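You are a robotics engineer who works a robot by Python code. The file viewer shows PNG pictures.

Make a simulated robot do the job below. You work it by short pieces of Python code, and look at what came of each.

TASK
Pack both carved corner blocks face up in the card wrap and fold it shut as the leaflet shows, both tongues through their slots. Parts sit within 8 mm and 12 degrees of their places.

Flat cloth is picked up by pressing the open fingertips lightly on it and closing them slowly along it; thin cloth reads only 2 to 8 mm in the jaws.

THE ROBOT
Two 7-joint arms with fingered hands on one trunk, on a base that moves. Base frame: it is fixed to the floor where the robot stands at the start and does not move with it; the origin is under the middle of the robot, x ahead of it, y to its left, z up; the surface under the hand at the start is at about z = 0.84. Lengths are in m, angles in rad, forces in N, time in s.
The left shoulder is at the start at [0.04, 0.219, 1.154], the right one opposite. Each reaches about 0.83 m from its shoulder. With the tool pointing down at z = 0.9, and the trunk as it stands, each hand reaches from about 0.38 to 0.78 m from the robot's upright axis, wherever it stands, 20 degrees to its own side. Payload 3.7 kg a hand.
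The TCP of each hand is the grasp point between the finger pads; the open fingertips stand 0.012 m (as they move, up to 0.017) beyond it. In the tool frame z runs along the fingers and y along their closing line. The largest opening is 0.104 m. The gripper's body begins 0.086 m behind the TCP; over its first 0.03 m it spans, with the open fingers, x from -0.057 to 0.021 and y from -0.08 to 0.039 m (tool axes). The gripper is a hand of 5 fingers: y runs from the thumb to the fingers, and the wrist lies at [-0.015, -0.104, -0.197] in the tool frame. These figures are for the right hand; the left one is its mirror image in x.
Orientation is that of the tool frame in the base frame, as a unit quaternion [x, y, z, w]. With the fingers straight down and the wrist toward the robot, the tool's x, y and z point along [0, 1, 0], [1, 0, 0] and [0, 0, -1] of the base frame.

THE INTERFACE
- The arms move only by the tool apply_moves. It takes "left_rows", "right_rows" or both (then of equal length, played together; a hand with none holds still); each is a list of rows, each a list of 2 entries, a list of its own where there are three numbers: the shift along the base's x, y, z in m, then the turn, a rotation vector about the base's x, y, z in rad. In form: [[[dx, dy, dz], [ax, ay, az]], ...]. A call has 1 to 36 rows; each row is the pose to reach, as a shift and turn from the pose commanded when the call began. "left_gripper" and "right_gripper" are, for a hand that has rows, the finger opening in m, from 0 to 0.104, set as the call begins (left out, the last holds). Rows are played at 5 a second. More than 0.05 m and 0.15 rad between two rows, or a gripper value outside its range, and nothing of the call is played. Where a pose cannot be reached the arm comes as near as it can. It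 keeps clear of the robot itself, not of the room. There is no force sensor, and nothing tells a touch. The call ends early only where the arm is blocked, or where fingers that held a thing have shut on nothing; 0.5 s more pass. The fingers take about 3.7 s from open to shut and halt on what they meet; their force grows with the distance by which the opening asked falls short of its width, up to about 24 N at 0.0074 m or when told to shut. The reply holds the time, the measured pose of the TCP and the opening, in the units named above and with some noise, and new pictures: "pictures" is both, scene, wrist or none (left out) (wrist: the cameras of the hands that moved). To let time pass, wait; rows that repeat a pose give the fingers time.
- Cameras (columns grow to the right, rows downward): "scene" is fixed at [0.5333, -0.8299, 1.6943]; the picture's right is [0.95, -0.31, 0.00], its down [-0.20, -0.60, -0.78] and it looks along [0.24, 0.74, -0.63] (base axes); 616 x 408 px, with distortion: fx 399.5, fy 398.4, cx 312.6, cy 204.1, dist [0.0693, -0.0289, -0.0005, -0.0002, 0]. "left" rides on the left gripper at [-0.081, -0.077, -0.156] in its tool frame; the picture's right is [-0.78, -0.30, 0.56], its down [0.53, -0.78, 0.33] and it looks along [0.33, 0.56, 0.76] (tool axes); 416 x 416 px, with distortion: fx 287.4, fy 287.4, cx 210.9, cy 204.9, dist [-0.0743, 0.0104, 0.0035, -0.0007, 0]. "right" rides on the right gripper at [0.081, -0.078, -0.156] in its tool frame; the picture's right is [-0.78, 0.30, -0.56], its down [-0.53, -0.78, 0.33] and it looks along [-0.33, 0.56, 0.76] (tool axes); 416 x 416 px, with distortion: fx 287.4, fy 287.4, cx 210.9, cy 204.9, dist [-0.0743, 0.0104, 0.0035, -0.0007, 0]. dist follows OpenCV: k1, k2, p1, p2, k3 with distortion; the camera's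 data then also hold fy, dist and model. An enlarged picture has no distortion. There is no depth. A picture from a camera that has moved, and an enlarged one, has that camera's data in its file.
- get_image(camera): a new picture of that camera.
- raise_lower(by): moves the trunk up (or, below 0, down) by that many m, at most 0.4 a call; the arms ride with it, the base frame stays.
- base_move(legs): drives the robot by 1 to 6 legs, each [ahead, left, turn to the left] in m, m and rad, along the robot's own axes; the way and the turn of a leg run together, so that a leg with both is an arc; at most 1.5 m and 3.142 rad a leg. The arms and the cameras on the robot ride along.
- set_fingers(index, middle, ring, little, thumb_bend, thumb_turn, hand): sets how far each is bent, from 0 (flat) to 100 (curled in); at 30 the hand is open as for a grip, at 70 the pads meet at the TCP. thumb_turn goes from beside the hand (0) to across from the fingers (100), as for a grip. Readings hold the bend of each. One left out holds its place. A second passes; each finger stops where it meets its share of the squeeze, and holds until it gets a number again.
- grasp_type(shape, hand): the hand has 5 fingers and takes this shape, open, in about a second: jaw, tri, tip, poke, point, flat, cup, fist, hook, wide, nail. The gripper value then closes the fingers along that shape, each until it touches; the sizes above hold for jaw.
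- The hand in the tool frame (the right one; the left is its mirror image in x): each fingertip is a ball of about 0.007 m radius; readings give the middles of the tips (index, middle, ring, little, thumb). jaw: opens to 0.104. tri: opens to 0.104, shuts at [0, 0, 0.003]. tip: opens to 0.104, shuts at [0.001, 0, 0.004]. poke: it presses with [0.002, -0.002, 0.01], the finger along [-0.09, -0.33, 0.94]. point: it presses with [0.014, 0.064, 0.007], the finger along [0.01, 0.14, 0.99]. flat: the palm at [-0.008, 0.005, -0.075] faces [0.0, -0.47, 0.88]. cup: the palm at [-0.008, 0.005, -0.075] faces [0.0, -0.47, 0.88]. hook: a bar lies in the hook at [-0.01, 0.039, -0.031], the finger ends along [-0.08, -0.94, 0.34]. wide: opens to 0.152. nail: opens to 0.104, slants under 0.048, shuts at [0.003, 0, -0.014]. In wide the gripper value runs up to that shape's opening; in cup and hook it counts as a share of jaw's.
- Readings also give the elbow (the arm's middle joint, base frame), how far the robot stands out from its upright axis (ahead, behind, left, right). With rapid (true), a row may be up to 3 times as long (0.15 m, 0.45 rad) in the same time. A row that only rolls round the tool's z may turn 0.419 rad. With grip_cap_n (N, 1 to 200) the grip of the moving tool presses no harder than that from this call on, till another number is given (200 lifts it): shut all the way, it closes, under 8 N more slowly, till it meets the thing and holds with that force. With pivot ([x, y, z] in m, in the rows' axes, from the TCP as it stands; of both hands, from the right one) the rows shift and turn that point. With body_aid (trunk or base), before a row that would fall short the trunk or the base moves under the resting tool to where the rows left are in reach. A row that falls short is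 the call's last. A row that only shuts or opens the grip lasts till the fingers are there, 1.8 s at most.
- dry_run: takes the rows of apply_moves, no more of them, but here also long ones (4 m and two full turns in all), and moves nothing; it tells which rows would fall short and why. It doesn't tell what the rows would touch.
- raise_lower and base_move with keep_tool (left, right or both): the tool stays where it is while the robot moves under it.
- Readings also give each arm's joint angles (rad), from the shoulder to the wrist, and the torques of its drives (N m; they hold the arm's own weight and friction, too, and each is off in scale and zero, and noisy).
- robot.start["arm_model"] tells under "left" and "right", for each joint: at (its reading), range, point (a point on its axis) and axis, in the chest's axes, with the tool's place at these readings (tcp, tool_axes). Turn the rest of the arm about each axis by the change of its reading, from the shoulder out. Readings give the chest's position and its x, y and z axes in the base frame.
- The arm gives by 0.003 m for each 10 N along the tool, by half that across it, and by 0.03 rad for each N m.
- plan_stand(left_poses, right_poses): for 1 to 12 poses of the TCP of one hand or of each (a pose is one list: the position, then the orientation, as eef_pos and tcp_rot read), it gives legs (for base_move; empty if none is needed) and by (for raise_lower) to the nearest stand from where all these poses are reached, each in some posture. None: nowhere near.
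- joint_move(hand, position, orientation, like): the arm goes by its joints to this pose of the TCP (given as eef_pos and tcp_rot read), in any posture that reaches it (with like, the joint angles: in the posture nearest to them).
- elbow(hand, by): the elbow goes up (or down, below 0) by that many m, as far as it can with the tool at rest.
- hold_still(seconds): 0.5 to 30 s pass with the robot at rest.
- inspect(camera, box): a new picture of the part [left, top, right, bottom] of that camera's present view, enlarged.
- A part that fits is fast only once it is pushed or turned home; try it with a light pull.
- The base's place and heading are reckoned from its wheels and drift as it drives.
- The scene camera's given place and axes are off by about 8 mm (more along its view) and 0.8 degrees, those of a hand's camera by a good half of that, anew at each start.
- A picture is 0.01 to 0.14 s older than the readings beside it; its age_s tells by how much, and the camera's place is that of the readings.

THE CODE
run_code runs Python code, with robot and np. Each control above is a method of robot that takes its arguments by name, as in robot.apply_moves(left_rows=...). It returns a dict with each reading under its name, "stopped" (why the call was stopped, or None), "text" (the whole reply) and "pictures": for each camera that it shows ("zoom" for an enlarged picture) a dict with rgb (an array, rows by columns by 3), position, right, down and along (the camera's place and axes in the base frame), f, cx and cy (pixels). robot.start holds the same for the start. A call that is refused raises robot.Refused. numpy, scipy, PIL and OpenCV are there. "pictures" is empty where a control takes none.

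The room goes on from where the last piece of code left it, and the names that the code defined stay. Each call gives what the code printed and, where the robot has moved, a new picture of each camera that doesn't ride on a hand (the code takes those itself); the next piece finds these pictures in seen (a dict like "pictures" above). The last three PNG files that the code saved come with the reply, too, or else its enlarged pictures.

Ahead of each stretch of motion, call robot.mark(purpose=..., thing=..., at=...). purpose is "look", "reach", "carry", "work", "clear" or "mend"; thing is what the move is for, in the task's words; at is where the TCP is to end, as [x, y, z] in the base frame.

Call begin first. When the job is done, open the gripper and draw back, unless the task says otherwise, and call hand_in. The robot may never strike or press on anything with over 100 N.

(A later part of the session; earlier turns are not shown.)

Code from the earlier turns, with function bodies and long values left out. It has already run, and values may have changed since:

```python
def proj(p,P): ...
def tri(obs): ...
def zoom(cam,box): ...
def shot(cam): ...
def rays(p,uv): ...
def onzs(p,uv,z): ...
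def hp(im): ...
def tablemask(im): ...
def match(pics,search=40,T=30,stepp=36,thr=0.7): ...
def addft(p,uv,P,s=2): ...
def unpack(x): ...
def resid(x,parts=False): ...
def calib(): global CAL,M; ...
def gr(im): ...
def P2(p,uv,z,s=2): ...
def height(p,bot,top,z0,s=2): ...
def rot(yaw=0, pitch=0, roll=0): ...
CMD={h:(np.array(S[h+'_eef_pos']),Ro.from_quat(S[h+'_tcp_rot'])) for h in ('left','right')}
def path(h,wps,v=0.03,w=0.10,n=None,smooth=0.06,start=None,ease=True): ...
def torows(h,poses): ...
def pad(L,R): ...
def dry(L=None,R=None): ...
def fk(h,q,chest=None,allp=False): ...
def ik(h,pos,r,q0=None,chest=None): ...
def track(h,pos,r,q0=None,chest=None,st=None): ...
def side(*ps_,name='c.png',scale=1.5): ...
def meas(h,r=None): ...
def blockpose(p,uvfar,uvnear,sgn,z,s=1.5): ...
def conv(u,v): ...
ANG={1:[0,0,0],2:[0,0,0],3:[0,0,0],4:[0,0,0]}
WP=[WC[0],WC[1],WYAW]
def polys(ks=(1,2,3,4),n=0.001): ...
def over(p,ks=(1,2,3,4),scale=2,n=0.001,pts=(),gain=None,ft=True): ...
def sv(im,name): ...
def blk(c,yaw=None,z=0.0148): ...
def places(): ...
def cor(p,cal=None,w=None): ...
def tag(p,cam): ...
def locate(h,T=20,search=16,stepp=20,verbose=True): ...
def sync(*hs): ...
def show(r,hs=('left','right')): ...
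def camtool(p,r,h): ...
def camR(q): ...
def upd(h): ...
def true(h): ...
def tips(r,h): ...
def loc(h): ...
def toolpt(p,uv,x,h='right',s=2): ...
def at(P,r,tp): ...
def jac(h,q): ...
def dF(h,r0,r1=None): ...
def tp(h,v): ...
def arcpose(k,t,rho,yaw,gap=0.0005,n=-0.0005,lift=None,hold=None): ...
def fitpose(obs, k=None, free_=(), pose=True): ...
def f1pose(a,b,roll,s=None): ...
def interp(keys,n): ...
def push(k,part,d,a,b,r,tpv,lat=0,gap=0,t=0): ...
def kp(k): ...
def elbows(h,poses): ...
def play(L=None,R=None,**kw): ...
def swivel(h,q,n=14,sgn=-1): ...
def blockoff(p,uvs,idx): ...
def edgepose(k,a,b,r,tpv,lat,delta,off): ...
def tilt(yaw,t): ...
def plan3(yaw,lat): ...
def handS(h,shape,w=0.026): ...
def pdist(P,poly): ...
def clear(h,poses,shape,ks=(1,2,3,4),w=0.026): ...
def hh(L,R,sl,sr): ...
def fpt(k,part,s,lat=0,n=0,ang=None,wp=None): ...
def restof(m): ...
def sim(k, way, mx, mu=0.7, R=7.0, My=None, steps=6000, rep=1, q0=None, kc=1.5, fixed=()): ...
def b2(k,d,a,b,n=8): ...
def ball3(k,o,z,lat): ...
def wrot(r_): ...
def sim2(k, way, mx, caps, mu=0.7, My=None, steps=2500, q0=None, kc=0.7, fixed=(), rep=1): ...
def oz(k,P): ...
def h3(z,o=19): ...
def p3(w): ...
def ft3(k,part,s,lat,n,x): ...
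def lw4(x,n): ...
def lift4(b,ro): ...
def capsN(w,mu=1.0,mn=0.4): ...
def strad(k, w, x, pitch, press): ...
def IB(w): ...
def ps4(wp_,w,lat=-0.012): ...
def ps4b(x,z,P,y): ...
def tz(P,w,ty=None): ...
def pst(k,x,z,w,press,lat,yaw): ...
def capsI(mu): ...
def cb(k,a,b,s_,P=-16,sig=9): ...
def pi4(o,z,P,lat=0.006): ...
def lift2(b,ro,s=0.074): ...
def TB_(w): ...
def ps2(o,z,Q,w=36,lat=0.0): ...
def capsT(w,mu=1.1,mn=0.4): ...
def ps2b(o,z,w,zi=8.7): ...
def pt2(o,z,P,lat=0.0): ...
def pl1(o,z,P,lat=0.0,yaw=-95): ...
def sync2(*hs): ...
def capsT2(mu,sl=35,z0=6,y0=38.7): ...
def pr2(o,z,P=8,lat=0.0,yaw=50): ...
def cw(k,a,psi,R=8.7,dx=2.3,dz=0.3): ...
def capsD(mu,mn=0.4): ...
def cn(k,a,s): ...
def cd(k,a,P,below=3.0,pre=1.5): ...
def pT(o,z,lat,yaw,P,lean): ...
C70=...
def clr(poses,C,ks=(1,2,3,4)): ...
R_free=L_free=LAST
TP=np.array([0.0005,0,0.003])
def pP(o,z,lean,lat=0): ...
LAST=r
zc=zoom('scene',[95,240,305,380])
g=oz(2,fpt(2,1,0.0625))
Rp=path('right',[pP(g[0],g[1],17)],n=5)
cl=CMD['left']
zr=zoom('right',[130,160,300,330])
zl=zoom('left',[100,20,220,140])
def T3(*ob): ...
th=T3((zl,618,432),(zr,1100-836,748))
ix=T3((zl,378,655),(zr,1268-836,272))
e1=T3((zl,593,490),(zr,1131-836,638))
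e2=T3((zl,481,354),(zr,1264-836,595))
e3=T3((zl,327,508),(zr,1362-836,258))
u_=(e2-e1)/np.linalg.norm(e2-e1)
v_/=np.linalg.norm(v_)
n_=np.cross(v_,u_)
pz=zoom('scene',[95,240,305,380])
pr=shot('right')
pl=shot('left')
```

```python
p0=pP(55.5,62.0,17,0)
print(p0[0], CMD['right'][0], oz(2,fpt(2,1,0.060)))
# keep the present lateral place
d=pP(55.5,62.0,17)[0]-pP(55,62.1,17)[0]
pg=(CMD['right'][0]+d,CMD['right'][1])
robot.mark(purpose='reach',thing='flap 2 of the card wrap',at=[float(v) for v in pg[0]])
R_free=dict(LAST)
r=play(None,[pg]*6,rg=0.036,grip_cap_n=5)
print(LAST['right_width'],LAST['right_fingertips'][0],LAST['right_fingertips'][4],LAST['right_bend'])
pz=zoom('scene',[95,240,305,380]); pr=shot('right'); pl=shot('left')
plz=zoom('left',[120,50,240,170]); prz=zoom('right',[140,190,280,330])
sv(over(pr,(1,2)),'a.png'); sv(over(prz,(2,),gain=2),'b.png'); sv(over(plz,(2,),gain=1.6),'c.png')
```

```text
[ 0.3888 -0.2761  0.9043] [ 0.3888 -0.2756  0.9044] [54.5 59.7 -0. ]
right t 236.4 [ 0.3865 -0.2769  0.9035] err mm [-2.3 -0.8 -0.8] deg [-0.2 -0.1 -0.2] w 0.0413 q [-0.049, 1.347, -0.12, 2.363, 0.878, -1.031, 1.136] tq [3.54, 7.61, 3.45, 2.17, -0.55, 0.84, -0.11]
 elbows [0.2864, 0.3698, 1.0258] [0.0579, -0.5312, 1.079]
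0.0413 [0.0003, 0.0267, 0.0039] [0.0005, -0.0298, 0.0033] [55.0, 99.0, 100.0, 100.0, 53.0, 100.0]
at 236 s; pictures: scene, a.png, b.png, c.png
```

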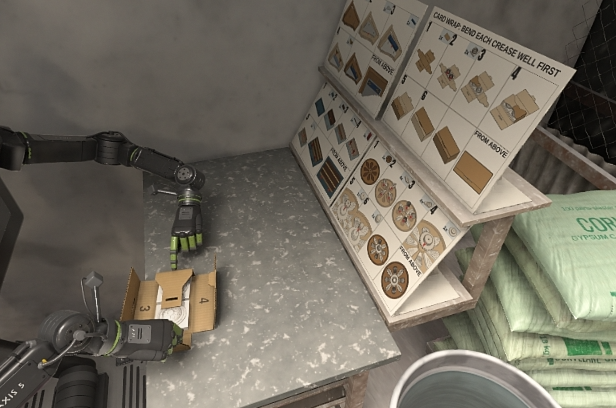

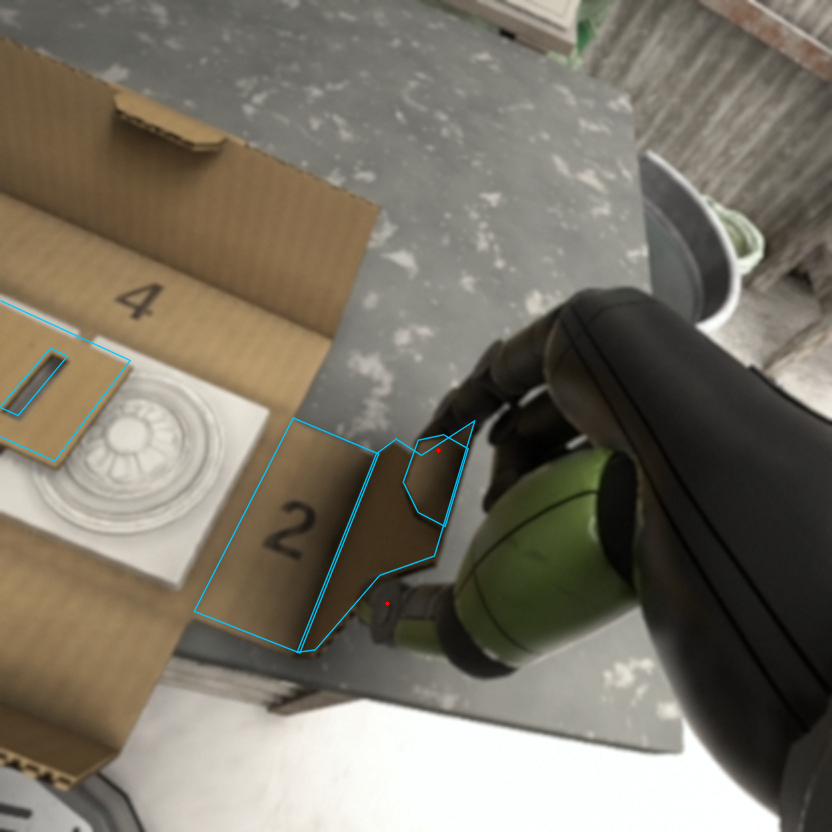

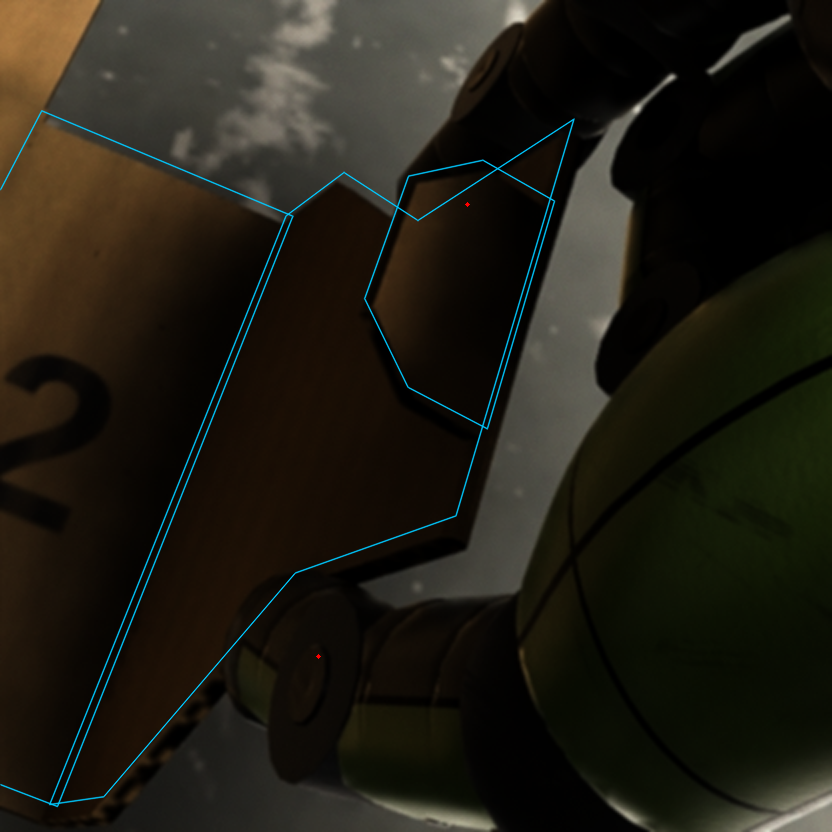

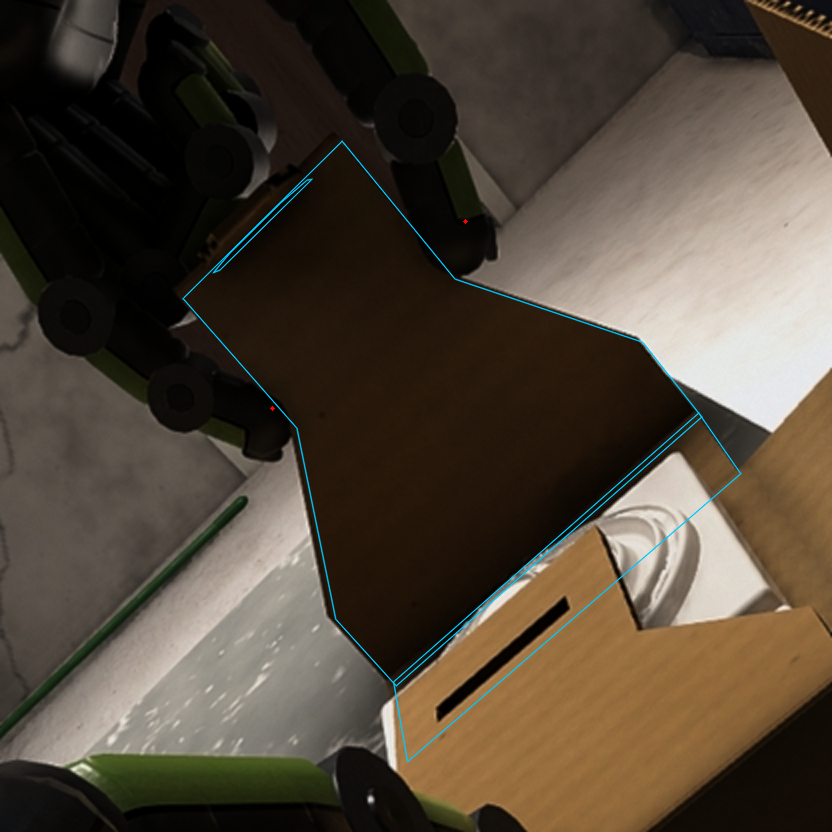

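```python
def wl(P):
    d=np.array(P)-np.array([WP[0],WP[1],0]); c,s=np.cos(np.radians(WP[2])),np.sin(np.radians(WP[2]))
    return np.round(np.array([c*d[0]+s*d[1],-s*d[0]+c*d[1],d[2]-fpt(1,0,0)[2]])*1000,1)
print('slot',wl(fpt(1,1,0.0842)),wl(fpt(1,1,0.091)),'tip1',wl(fpt(1,1,0.1105)))
for a,b in [(1.4,76.3),(10,92),(25,100),(45,98),(62,92),(72,88),(78,86),(80,86),(81,90),(81,95),(81,99)]:
    A=[a,b,92]
    print(a,b,'pinch',oz(2,fpt(2,1,0.060,ang=A)),'root',wl(fpt(2,1,0.0887,ang=A)),'tongue',wl(fpt(2,2,0.016,ang=A)))
print(tips(LAST,'right')[[0,4]] if hasattr(tips(LAST,'right'),'shape') else tips(LAST,'right'))
tt=np.array(tips(LAST,'right')); print(oz(2,tt[0]),oz(2,tt[4]))
Rr=CMD['right'][1]; TB=TP+np.array([0,0,0.0025])
print(oz(2,CMD['right'][0]+Rr.apply(TB)), oz(2,np.array(LAST['right_eef_pos'])+Rr.apply(TB)))
print(dF('right',R_free))
```

```text
slot [-0.  -0.9 34.1] [-0.  -7.7 33.8] tip1 [  0.  -27.2  33. ]
1.4 76.3 pinch [54.5 59.6 -0. ] root [   0.  -149.1   87.7] tongue [   0.  -133.3   90.5]
10 92 pinch [28.6 65.9 -0. ] root [   0.  -111.1   94. ] tongue [ -0.  -95.6  90.1]
25 100 pinch [ 3.4 66.8  0. ] root [ -0.  -75.4  90.3] tongue [  0.  -62.6  80.7]
45 98 pinch [-18.4  65.6  -0. ] root [ -0.  -47.1  82.9] tongue [  0.  -38.   69.8]
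62 92 pinch [-34.4  63.1   0. ] root [ -0.  -28.4  75.7] tongue [  0.  -21.8  61.1]
72 88 pinch [-43.5  60.2  -0. ] root [  0. -18.  70.] tongue [ -0.  -13.1  54.8]
78 86 pinch [-49.   57.3   0. ] root [ -0.  -11.9  65.2] tongue [ 0.  -8.  49.7]
80 86 pinch [-51.   55.6  -0. ] root [ 0.  -9.7 62.5] tongue [ 0.  -6.3 46.9]
81 90 pinch [-52.7  50.6  -0. ] root [ 0.  -7.4 55.1] tongue [-0.  -5.5 39.2]
81 95 pinch [-53.3  45.4  -0. ] root [ 0.  -6.5 47.4] tongue [ 0.  -6.  31.4]
81 99 pinch [-53.5  41.2  -0. ] root [ 0.  -6.3 41.2] tongue [ 0.  -6.9 25.2]
[[ 0.4131 -0.2792  0.8999]
 [ 0.3572 -0.2714  0.9004]]
[56.6 60.3 24.6] [ 56.5  60.8 -31.9]
[54.8 59.6 -0. ] [57.1 58.2  1.3]
[-0.7  0.   0.4]
at 236 s; pictures: none, as the robot has not moved
```

```python
lat0=oz(2,CMD['right'][0]+CMD['right'][1].apply(TP))[2]
print(lat0, oz(2,CMD['right'][0]+CMD['right'][1].apply(TP)))
def pB(a,b,lean,lat=0.0,s=0.060,do=0,dz=0):
    o,z,_=oz(2,fpt(2,1,s,ang=[a,b,92]))
    return at(ball3(2,o+do,z+dz,lat/1000.),wrot(rot(0,0,0))*rot(0,0,0).inv()*pP0(lean),TB)
def pP0(lean): return rot(0,0,0)*wrot(rot(0,0,0)).inv()*pP(0,0,lean)[1]
print(pB(1.4,76.3,17)[0],CMD['right'][0],(pB(1.4,76.3,17)[1]*CMD['right'][1].inv()).magnitude())
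W=[pB(5,85,16),pB(10,92,15),pB(25,100,12),pB(45,98,8),pB(62,92,4),pB(72,88,2)]
PR=path('right',W,v=0.035)
print(len(PR))
print(clear('right',PR,'tip',ks=(3,4)))
W2=[pB(78,86,1),pB(82,90,0),pB(82,99,0)]
print(clear('right',W2,'tip',ks=(3,4)))
print(hh([CMD['left']]*3,W2,'point','tip'))
print(dry(None,PR+W2))
print(elbows('right',PR+W2)[-1])
```

```text
-0.0 [55.5 62.  -0. ]
[ 0.3888 -0.2758  0.9043] [ 0.3888 -0.2761  0.9043] 2.0399049943788244e-16
5
 clear 3 [68, 56, 53, 51, 50]
 clear 4 [77, 65, 62, 58, 51]
 clear tab [76, 79, 78, 76, 73]
None
 clear 3 [49, 46, 44]
 clear 4 [47, 43, 42]
 clear tab [70, 62, 53]
None
 hands [123, 116, 113]
None
every row is in reach
right fingertips at the last pose, as now bent (base frame): [[0.431, -0.171, 0.881], [0.4, -0.175, 0.942], [0.395, -0.191, 0.948], [0.394, -0.202, 0.954], [0.375, -0.164, 0.882]]
{'stopped': None, 'text': 'every row is in reach\nright fingertips at the last pose, as now bent (base frame): [[0.431, -0.171, 0.881], [0.4, -0.175, 0.942], [0.395, -0.191, 0.948], [0.394, -0.202, 0.954], [0.375, -0.164, 0.882]]', 'every row is in reach': '', 'right fingertips at the last pose, as now bent (base frame)': [[0.431, -0.171, 0.881], [0.4, -0.175, 0.942], [0.395, -0.191, 0.948], [0.394, -0.202, 0.954], [0.375, -0.164, 0.882]], 'pictures': {}}
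0.008185504871566513
at 236 s; pictures: scene
```

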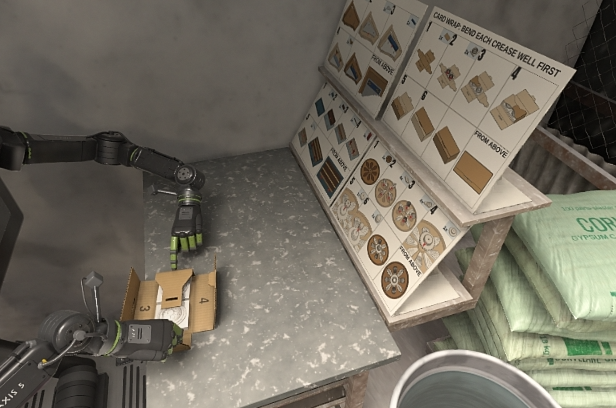

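```python
W=[pB(5,85,16),pB(10,92,15),pB(25,100,12),pB(38,99,9.5)]
PR=path('right',W,v=0.009)
print(len(PR))
robot.mark(purpose='work',thing='flap 2 of the card wrap (fold it over flap 1)',at=[float(v) for v in pB(72,88,2)[0]])
r=play(None,PR)
tt=np.array(tips(LAST,'right')); print(oz(2,tt[0]),oz(2,tt[4]),LAST['right_width'],dF('right',R_free))
ANG[2]=[38,99,92]
pz=zoom('scene',[95,240,305,380]); pr=shot('right'); pl=shot('left')
sv(over(pz,(1,2,3,4)),'a.png'); sv(over(pr,(1,2)),'b.png'); sv(over(pl,(1,2,3)),'c.png')
```

```text
10
right t 238.9 [ 0.3948 -0.2099  0.9115] err mm [-2.9  0.3 -0.1] deg [-0.2 -0.3  0.1] w 0.0412 q [0.463, 0.942, -0.518, 2.421, 0.658, -1.593, 1.134] tq [5.69, 3.59, 2.9, 3.01, -0.54, 1.15, -0.03]
 elbows [0.2864, 0.3698, 1.0258] [0.1424, -0.4684, 0.9897]
[-10.5  68.2  23.8] [-10.5  68.5 -32.7] 0.0412 [-1.  -2.6 -1.1]
at 239 s; pictures: scene, a.png, b.png, c.png
```

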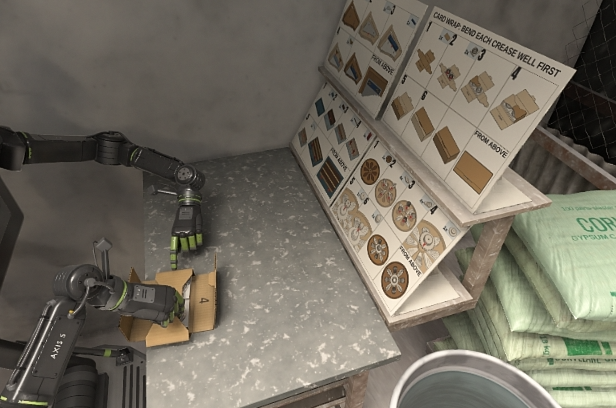

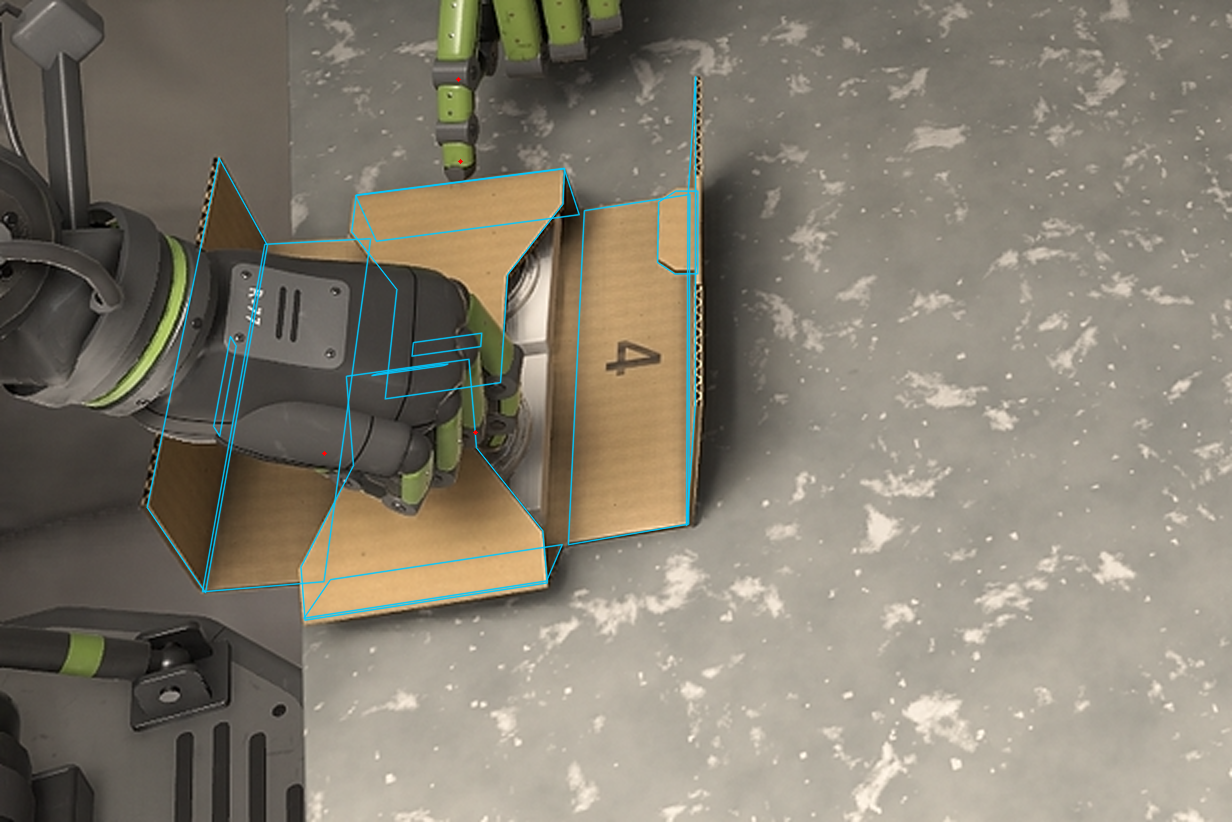

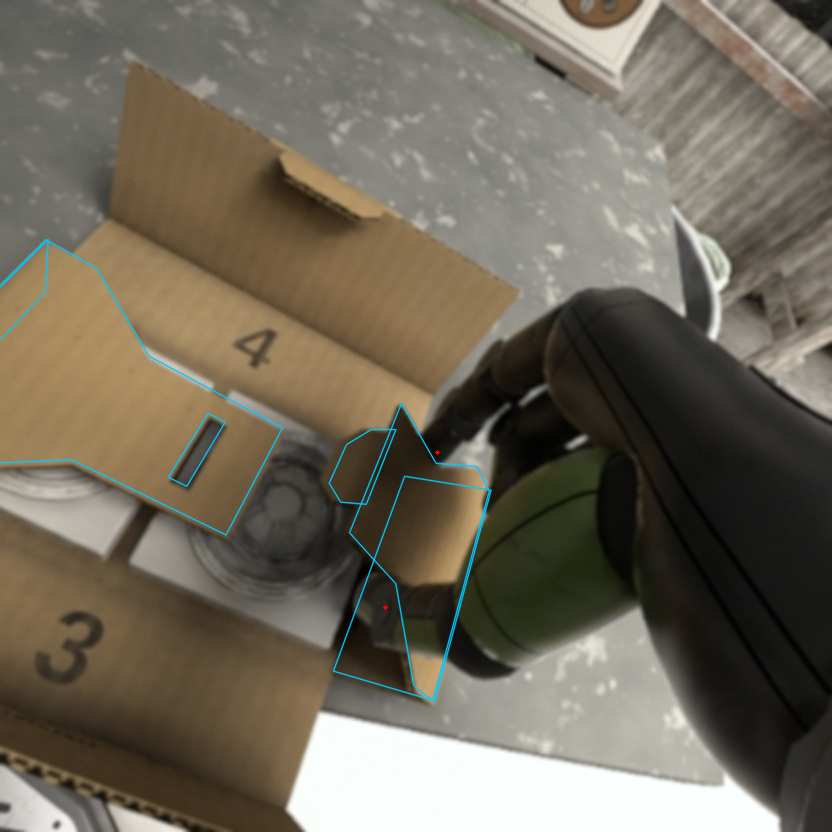

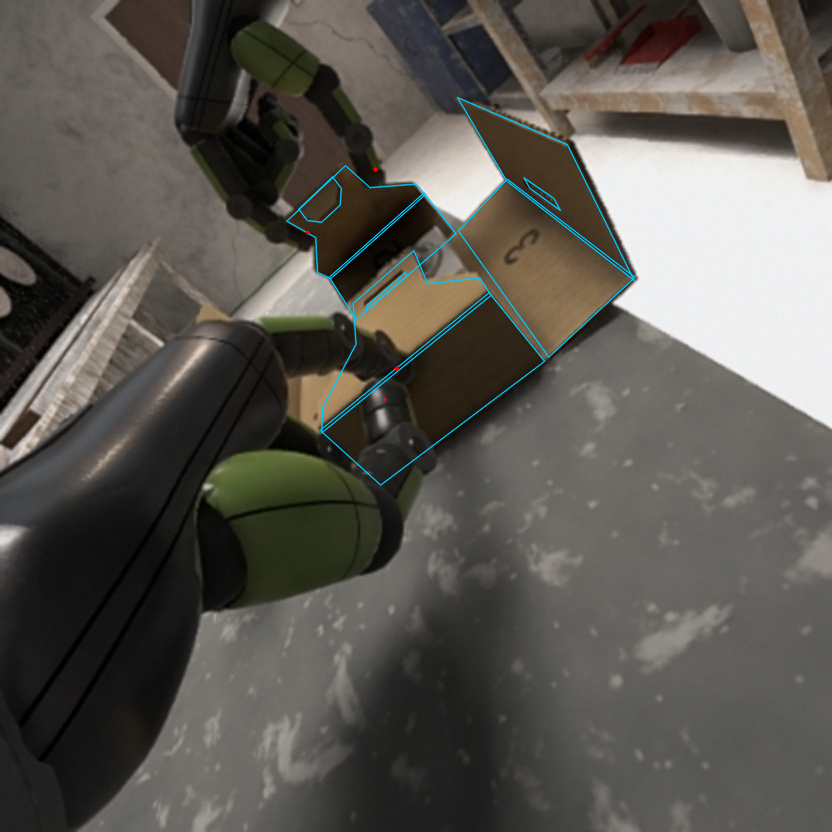

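```python
W=[pB(48,97,7.5,0.5),pB(62,92,4,1),pB(72,88,2,1),pB(79,87,1,1)]
PR=path('right',W,v=0.009)
r=play(None,PR)
tt=np.array(tips(LAST,'right')); print(oz(2,tt[0]),oz(2,tt[4]),LAST['right_width'])
ANG[2]=[79,87,92]
pz=zoom('scene',[95,240,305,380]); pr=shot('right'); pl=shot('left')
plz=zoom('left',[140,80,260,200]); prz=zoom('right',[100,190,240,330])
sv(over(pz,(1,2,3,4)),'a.png'); sv(over(prz,(1,2)),'b.png'); sv(over(plz,(1,2)),'c.png')
```

```text
right t 240.6 [ 0.4003 -0.1701  0.902 ] err mm [-3.8  0.5  1.5] deg [ 0.1 -0.2  0. ] w 0.0412 q [0.632, 0.717, -0.756, 2.37, 0.466, -1.85, 1.127] tq [6.69, 1.05, 2.91, 3.36, -0.56, 0.78, 0.01]
 elbows [0.2864, 0.3698, 1.0258] [0.1992, -0.4157, 0.9632]
[-50.1  58.6  23.8] [-50.3  59.  -32.7] 0.0412
at 241 s; pictures: scene, a.png, b.png, c.png
```

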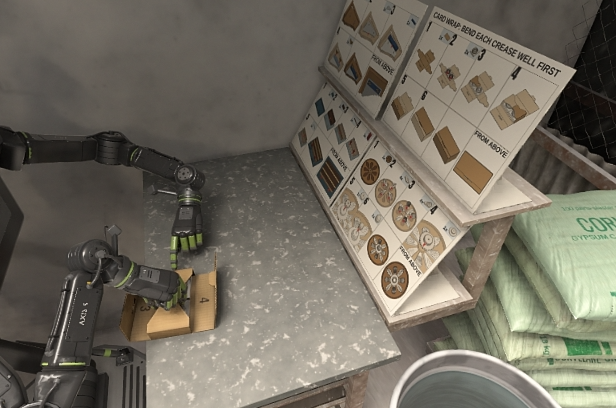

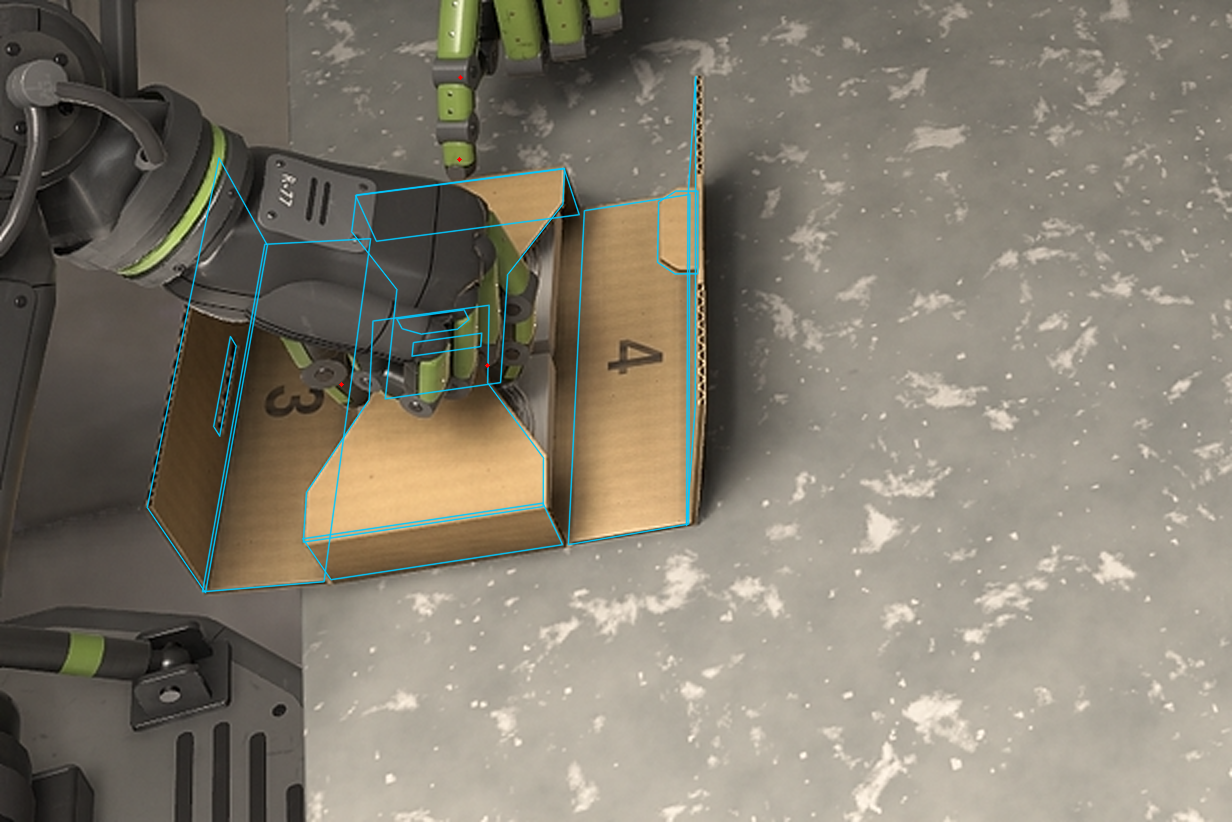

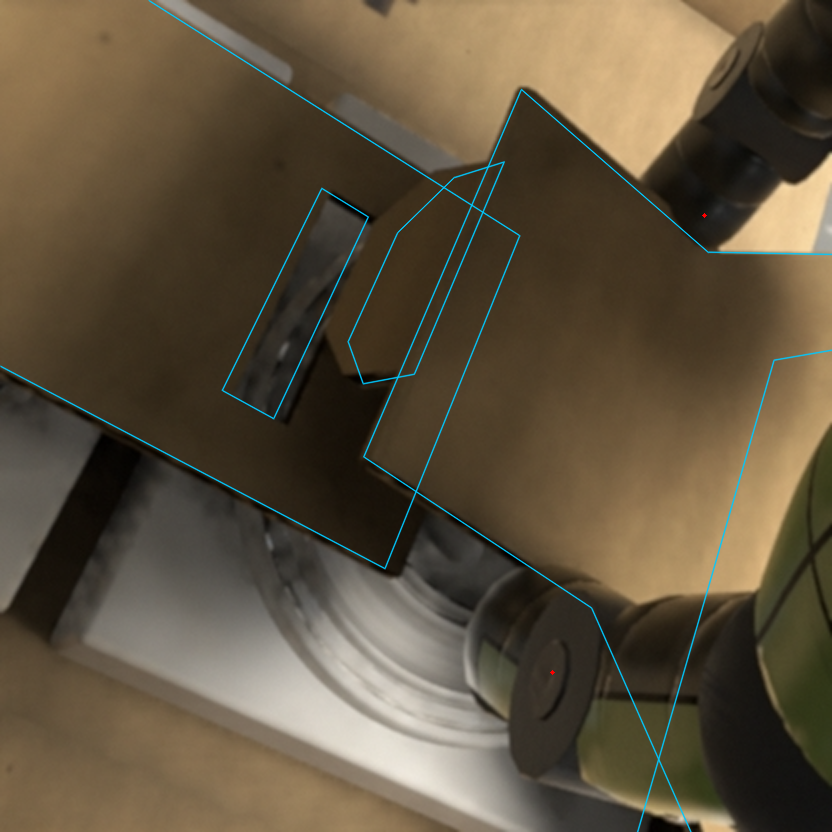

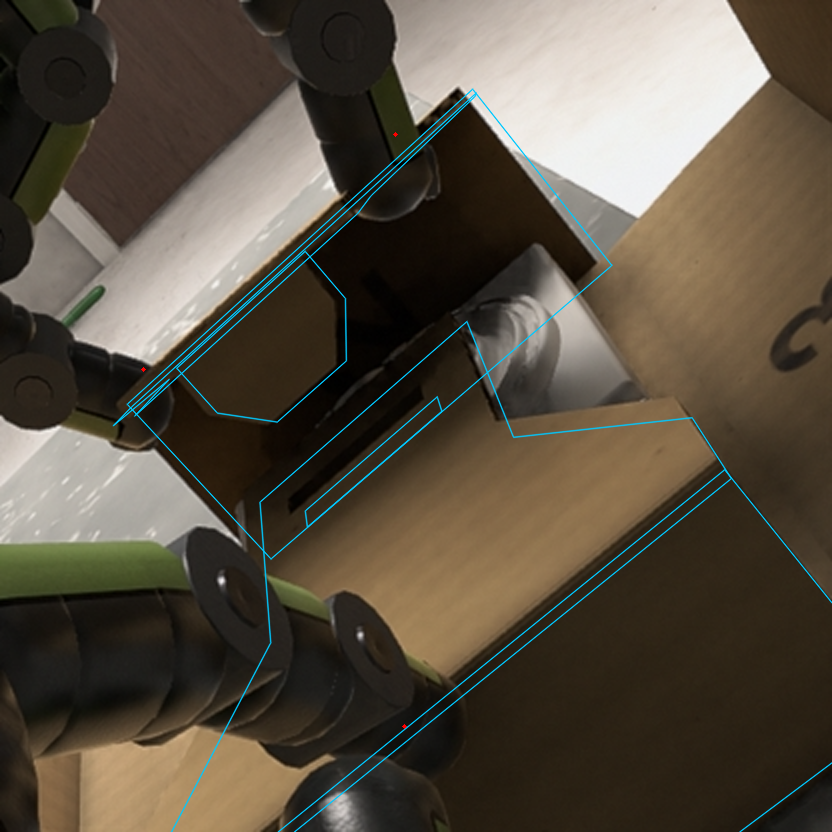

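```python
from PIL import Image
def gimg(p,g=0.5,scale=2):
    a=p['rgb'].astype(float)/255; a=(a**g); a=a/np.percentile(a,99.5)
    im=Image.fromarray((np.clip(a,0,1)*255).astype(np.uint8)); return im.resize((im.width*scale,im.height*scale),Image.BICUBIC)
prz=zoom('right',[125,200,205,280]); plz=zoom('left',[150,100,220,170])
gimg(prz).save('a.png'); gimg(plz,0.45).save('b.png')
print(fpt(2,1,0.05,0,0.001)-fpt(2,1,0.05,0,0))
```

```text
[ 0.      0.0002 -0.001 ]
at 241 s; pictures: a.png, b.png
```

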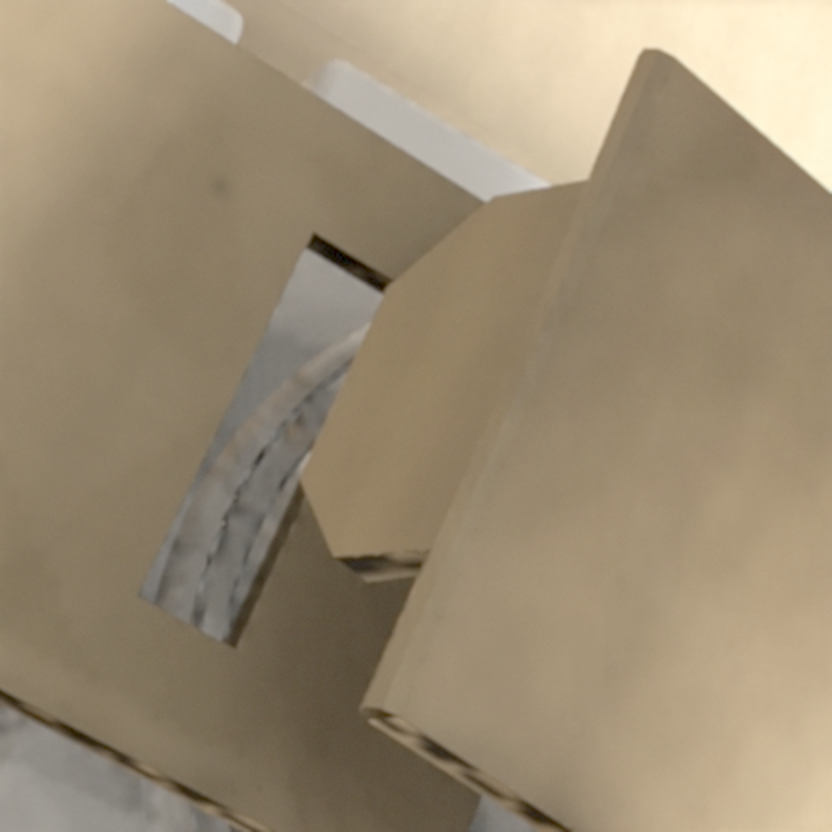

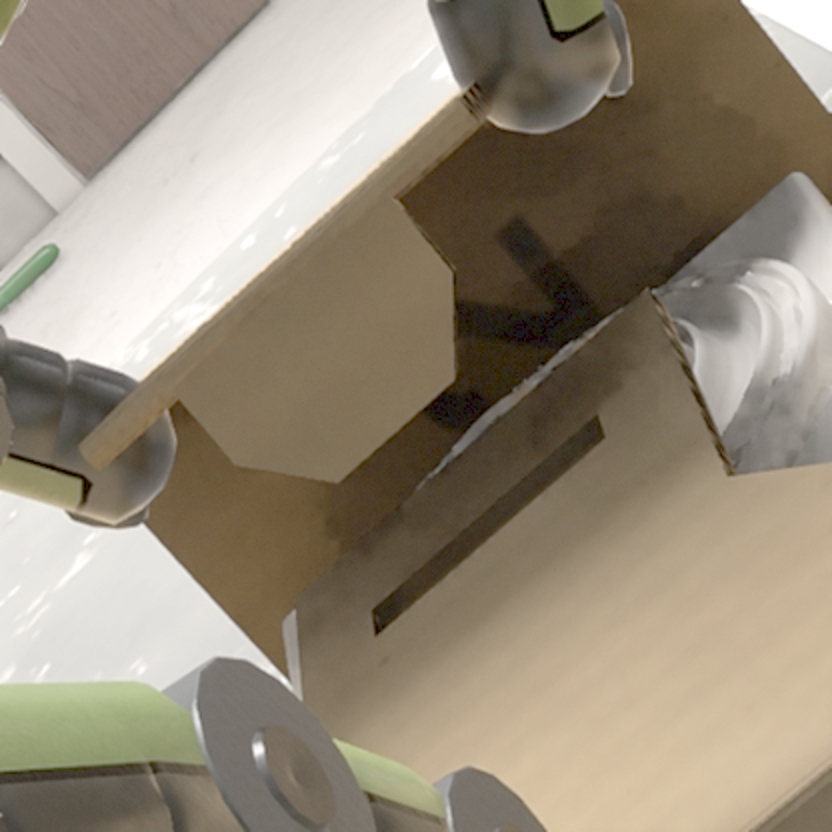

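```python
pairs={'tongue tip +x':((386,287),(340,482)),'tongue tip -x':((300,481),(455,379)),'sh +x':((491,199),(234,464)),'sh -x':((335,558),(455,270)),
'slot near +x':((314,233),(377,636)),'slot near -x':((138,595),(606,438)),'slot far -x':((236,647),(599,414))}
for k,(a,b) in pairs.items():
    P=T3((prz,*a),(plz,*b))
    P_=P[0] if isinstance(P,tuple) else P
    print(k,wl(P_))
```

```text
tongue tip +x [ 7.  -4.7 47.8]
tongue tip -x [-7.  -5.  47.7]
sh +x [13.  -6.7 54.6]
sh -x [-13.1  -7.1  54.4]
slot near +x [13.8 -1.7 35.7]
slot near -x [-13.9  -1.8  35.7]
slot far -x [-13.8  -9.   35.2]
at 241 s; pictures: none, as the robot has not moved
```

```python
W=[pB(79.5,91,0.5,1),pB(80.3,96,0,1),pB(81.3,101.5,0,1)]
PR=path('right',W,v=0.004)
robot.mark(purpose='work',thing="flap 2's tongue through slot 1",at=[float(v) for v in W[-1][0]])
r=play(None,PR)
tt=np.array(tips(LAST,'right')); print(oz(2,tt[0]),oz(2,tt[4]),LAST['right_width'])
ANG[2]=[81.3,100,88]
pz=zoom('scene',[95,240,305,380])
prz=zoom('right',[120,195,220,295]); plz=zoom('left',[150,100,240,190])
sv(over(pz,(1,2,3,4)),'a.png'); gimg(prz).save('b.png'); gimg(plz,0.45).save('c.png')
```

```text
right t 242.3 [ 0.4033 -0.1659  0.884 ] err mm [-1.3  1.4  0.6] deg [-0.  -0.1  0. ] w 0.0413 q [0.609, 0.705, -0.801, 2.346, 0.403, -1.826, 1.127] tq [6.48, 2.09, 2.86, 3.19, -0.86, 0.91, 0.0]
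 elbows [0.2864, 0.3698, 1.0258] [0.1941, -0.4137, 0.9571]
[-54.6  40.5  26.2] [-54.8  41.1 -30.3] 0.0413
at 242 s; pictures: scene, a.png, b.png, c.png
```

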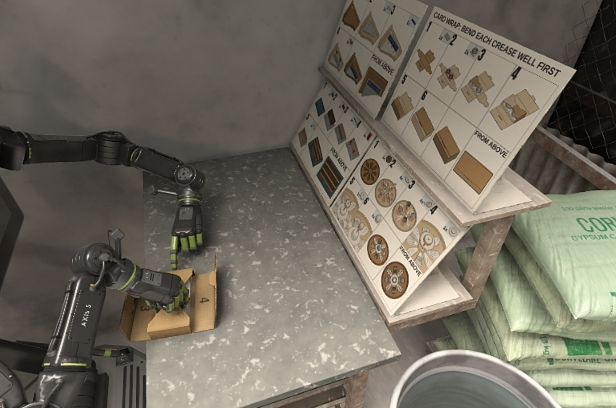

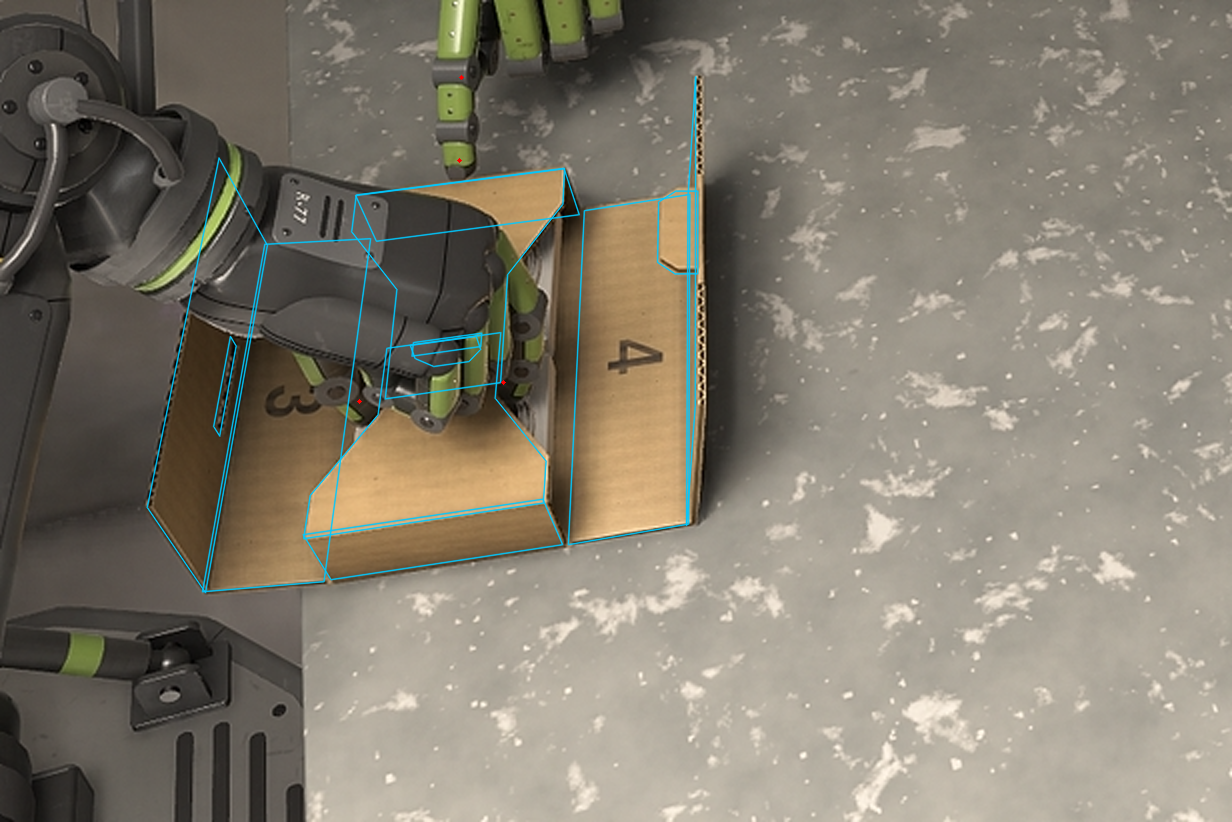

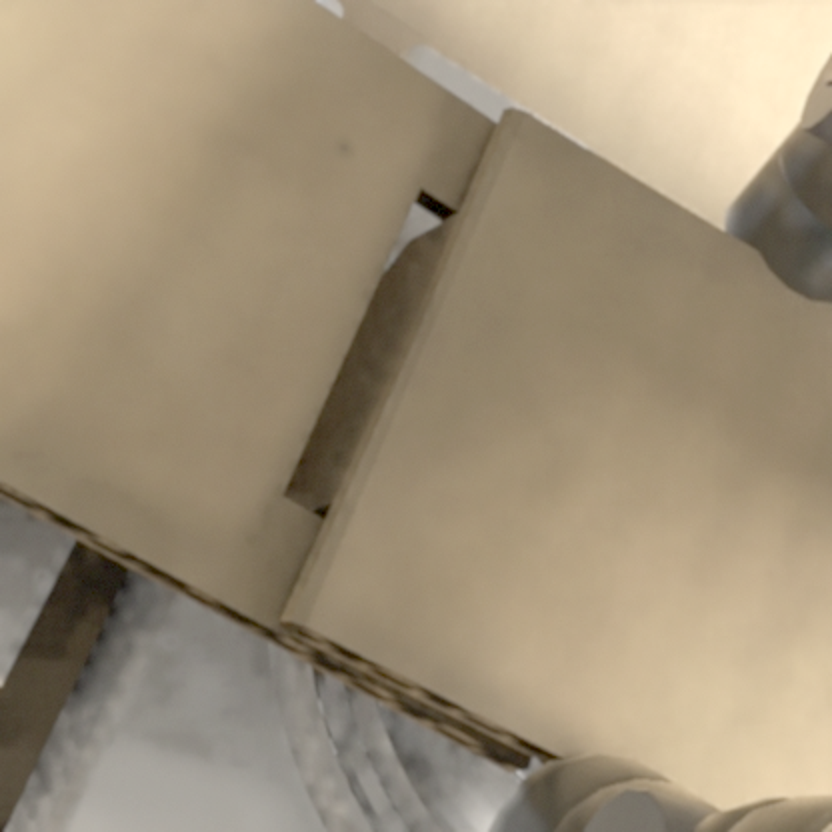

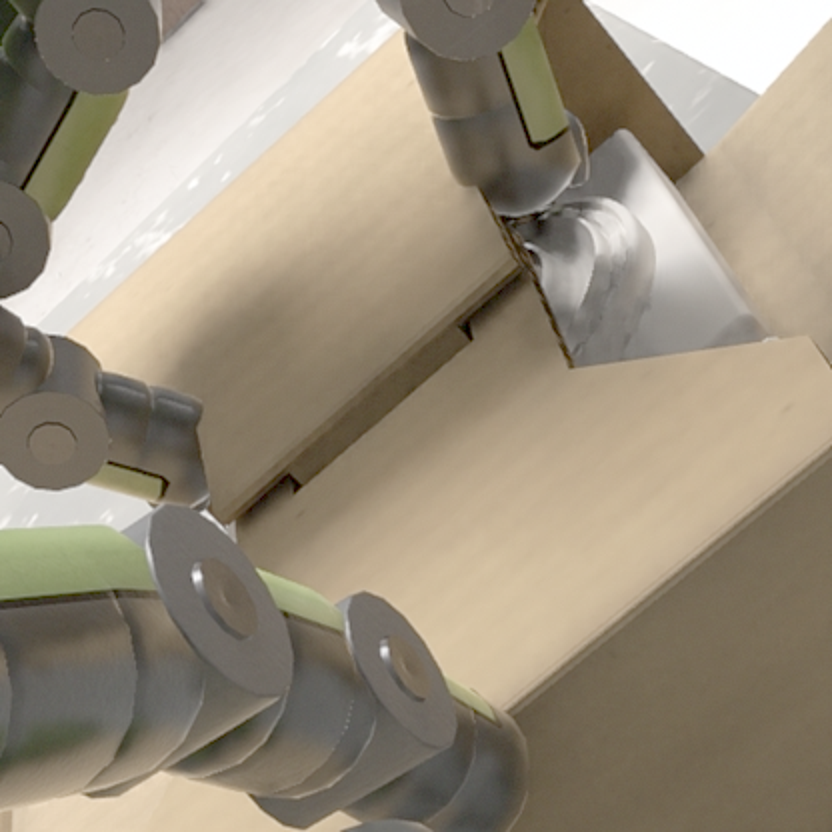

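```python
pL0=CMD['left']; dL=ball3(1,6.0,0.2,0)-ball3(1,0,0,0)
a2s=[83,85.5,88,91,93.5,95,95,93,90.5,88.5,88]
fl=[0,0.05,0.25,0.6,0.88,1,1,1,1,1,1]
PR=[pB(a,183.3-a,0,1) for a in a2s]
PL=[(pL0[0]+f*dL,pL0[1]) for f in fl]
robot.mark(purpose='work',thing="flaps 1 and 2 (square the walls, hook the tongue in its slot)",at=[float(v) for v in PR[-1][0]])
r=play(PL,PR)
tt=np.array(tips(LAST,'right')); print(oz(2,tt[0]),oz(2,tt[4]),LAST['right_width'])
tl=np.array(tips(LAST,'left')); print(oz(1,tl[0]),dF('left',L_free))
ANG[2]=[88.5,93.5,88]; ANG[1]=[89,91,0]
pz=zoom('scene',[95,240,305,380])
prz=zoom('right',[120,195,220,295]); plz=zoom('left',[140,100,260,220])
sv(over(pz,(1,2,3,4)),'a.png'); gimg(prz).save('b.png'); gimg(plz,0.45).save('c.png')
```

```text
left t 245.4 [0.4487 0.0186 0.8599] err mm [0.7 0.4 5.4] deg [-0.8  0.1 -0.7] w 0.0964 q [1.059, 0.564, -1.248, 1.435, 2.079, -1.082, -1.262] tq [11.68, 3.93, 3.41, 3.85, -0.4, -0.01, 0.0]
right t 245.4 [ 0.4022 -0.1608  0.8831] err mm [-3.1  1.7 -0.2] deg [-0.1 -0.2  0. ] w 0.0417 q [0.613, 0.688, -0.81, 2.346, 0.393, -1.836, 1.131] tq [5.45, 2.51, 2.6, 3.63, -0.49, -0.05, -0.11]
 elbows [0.2843, 0.3749, 1.0246] [0.2003, -0.4093, 0.955]
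[-59.5  39.7  24.5] [-60.5  40.4 -32. ] 0.0417
[ 9.1 42.4  0.3] [-0.9 -1.   5.7]
at 245 s; pictures: scene, a.png, b.png, c.png
```

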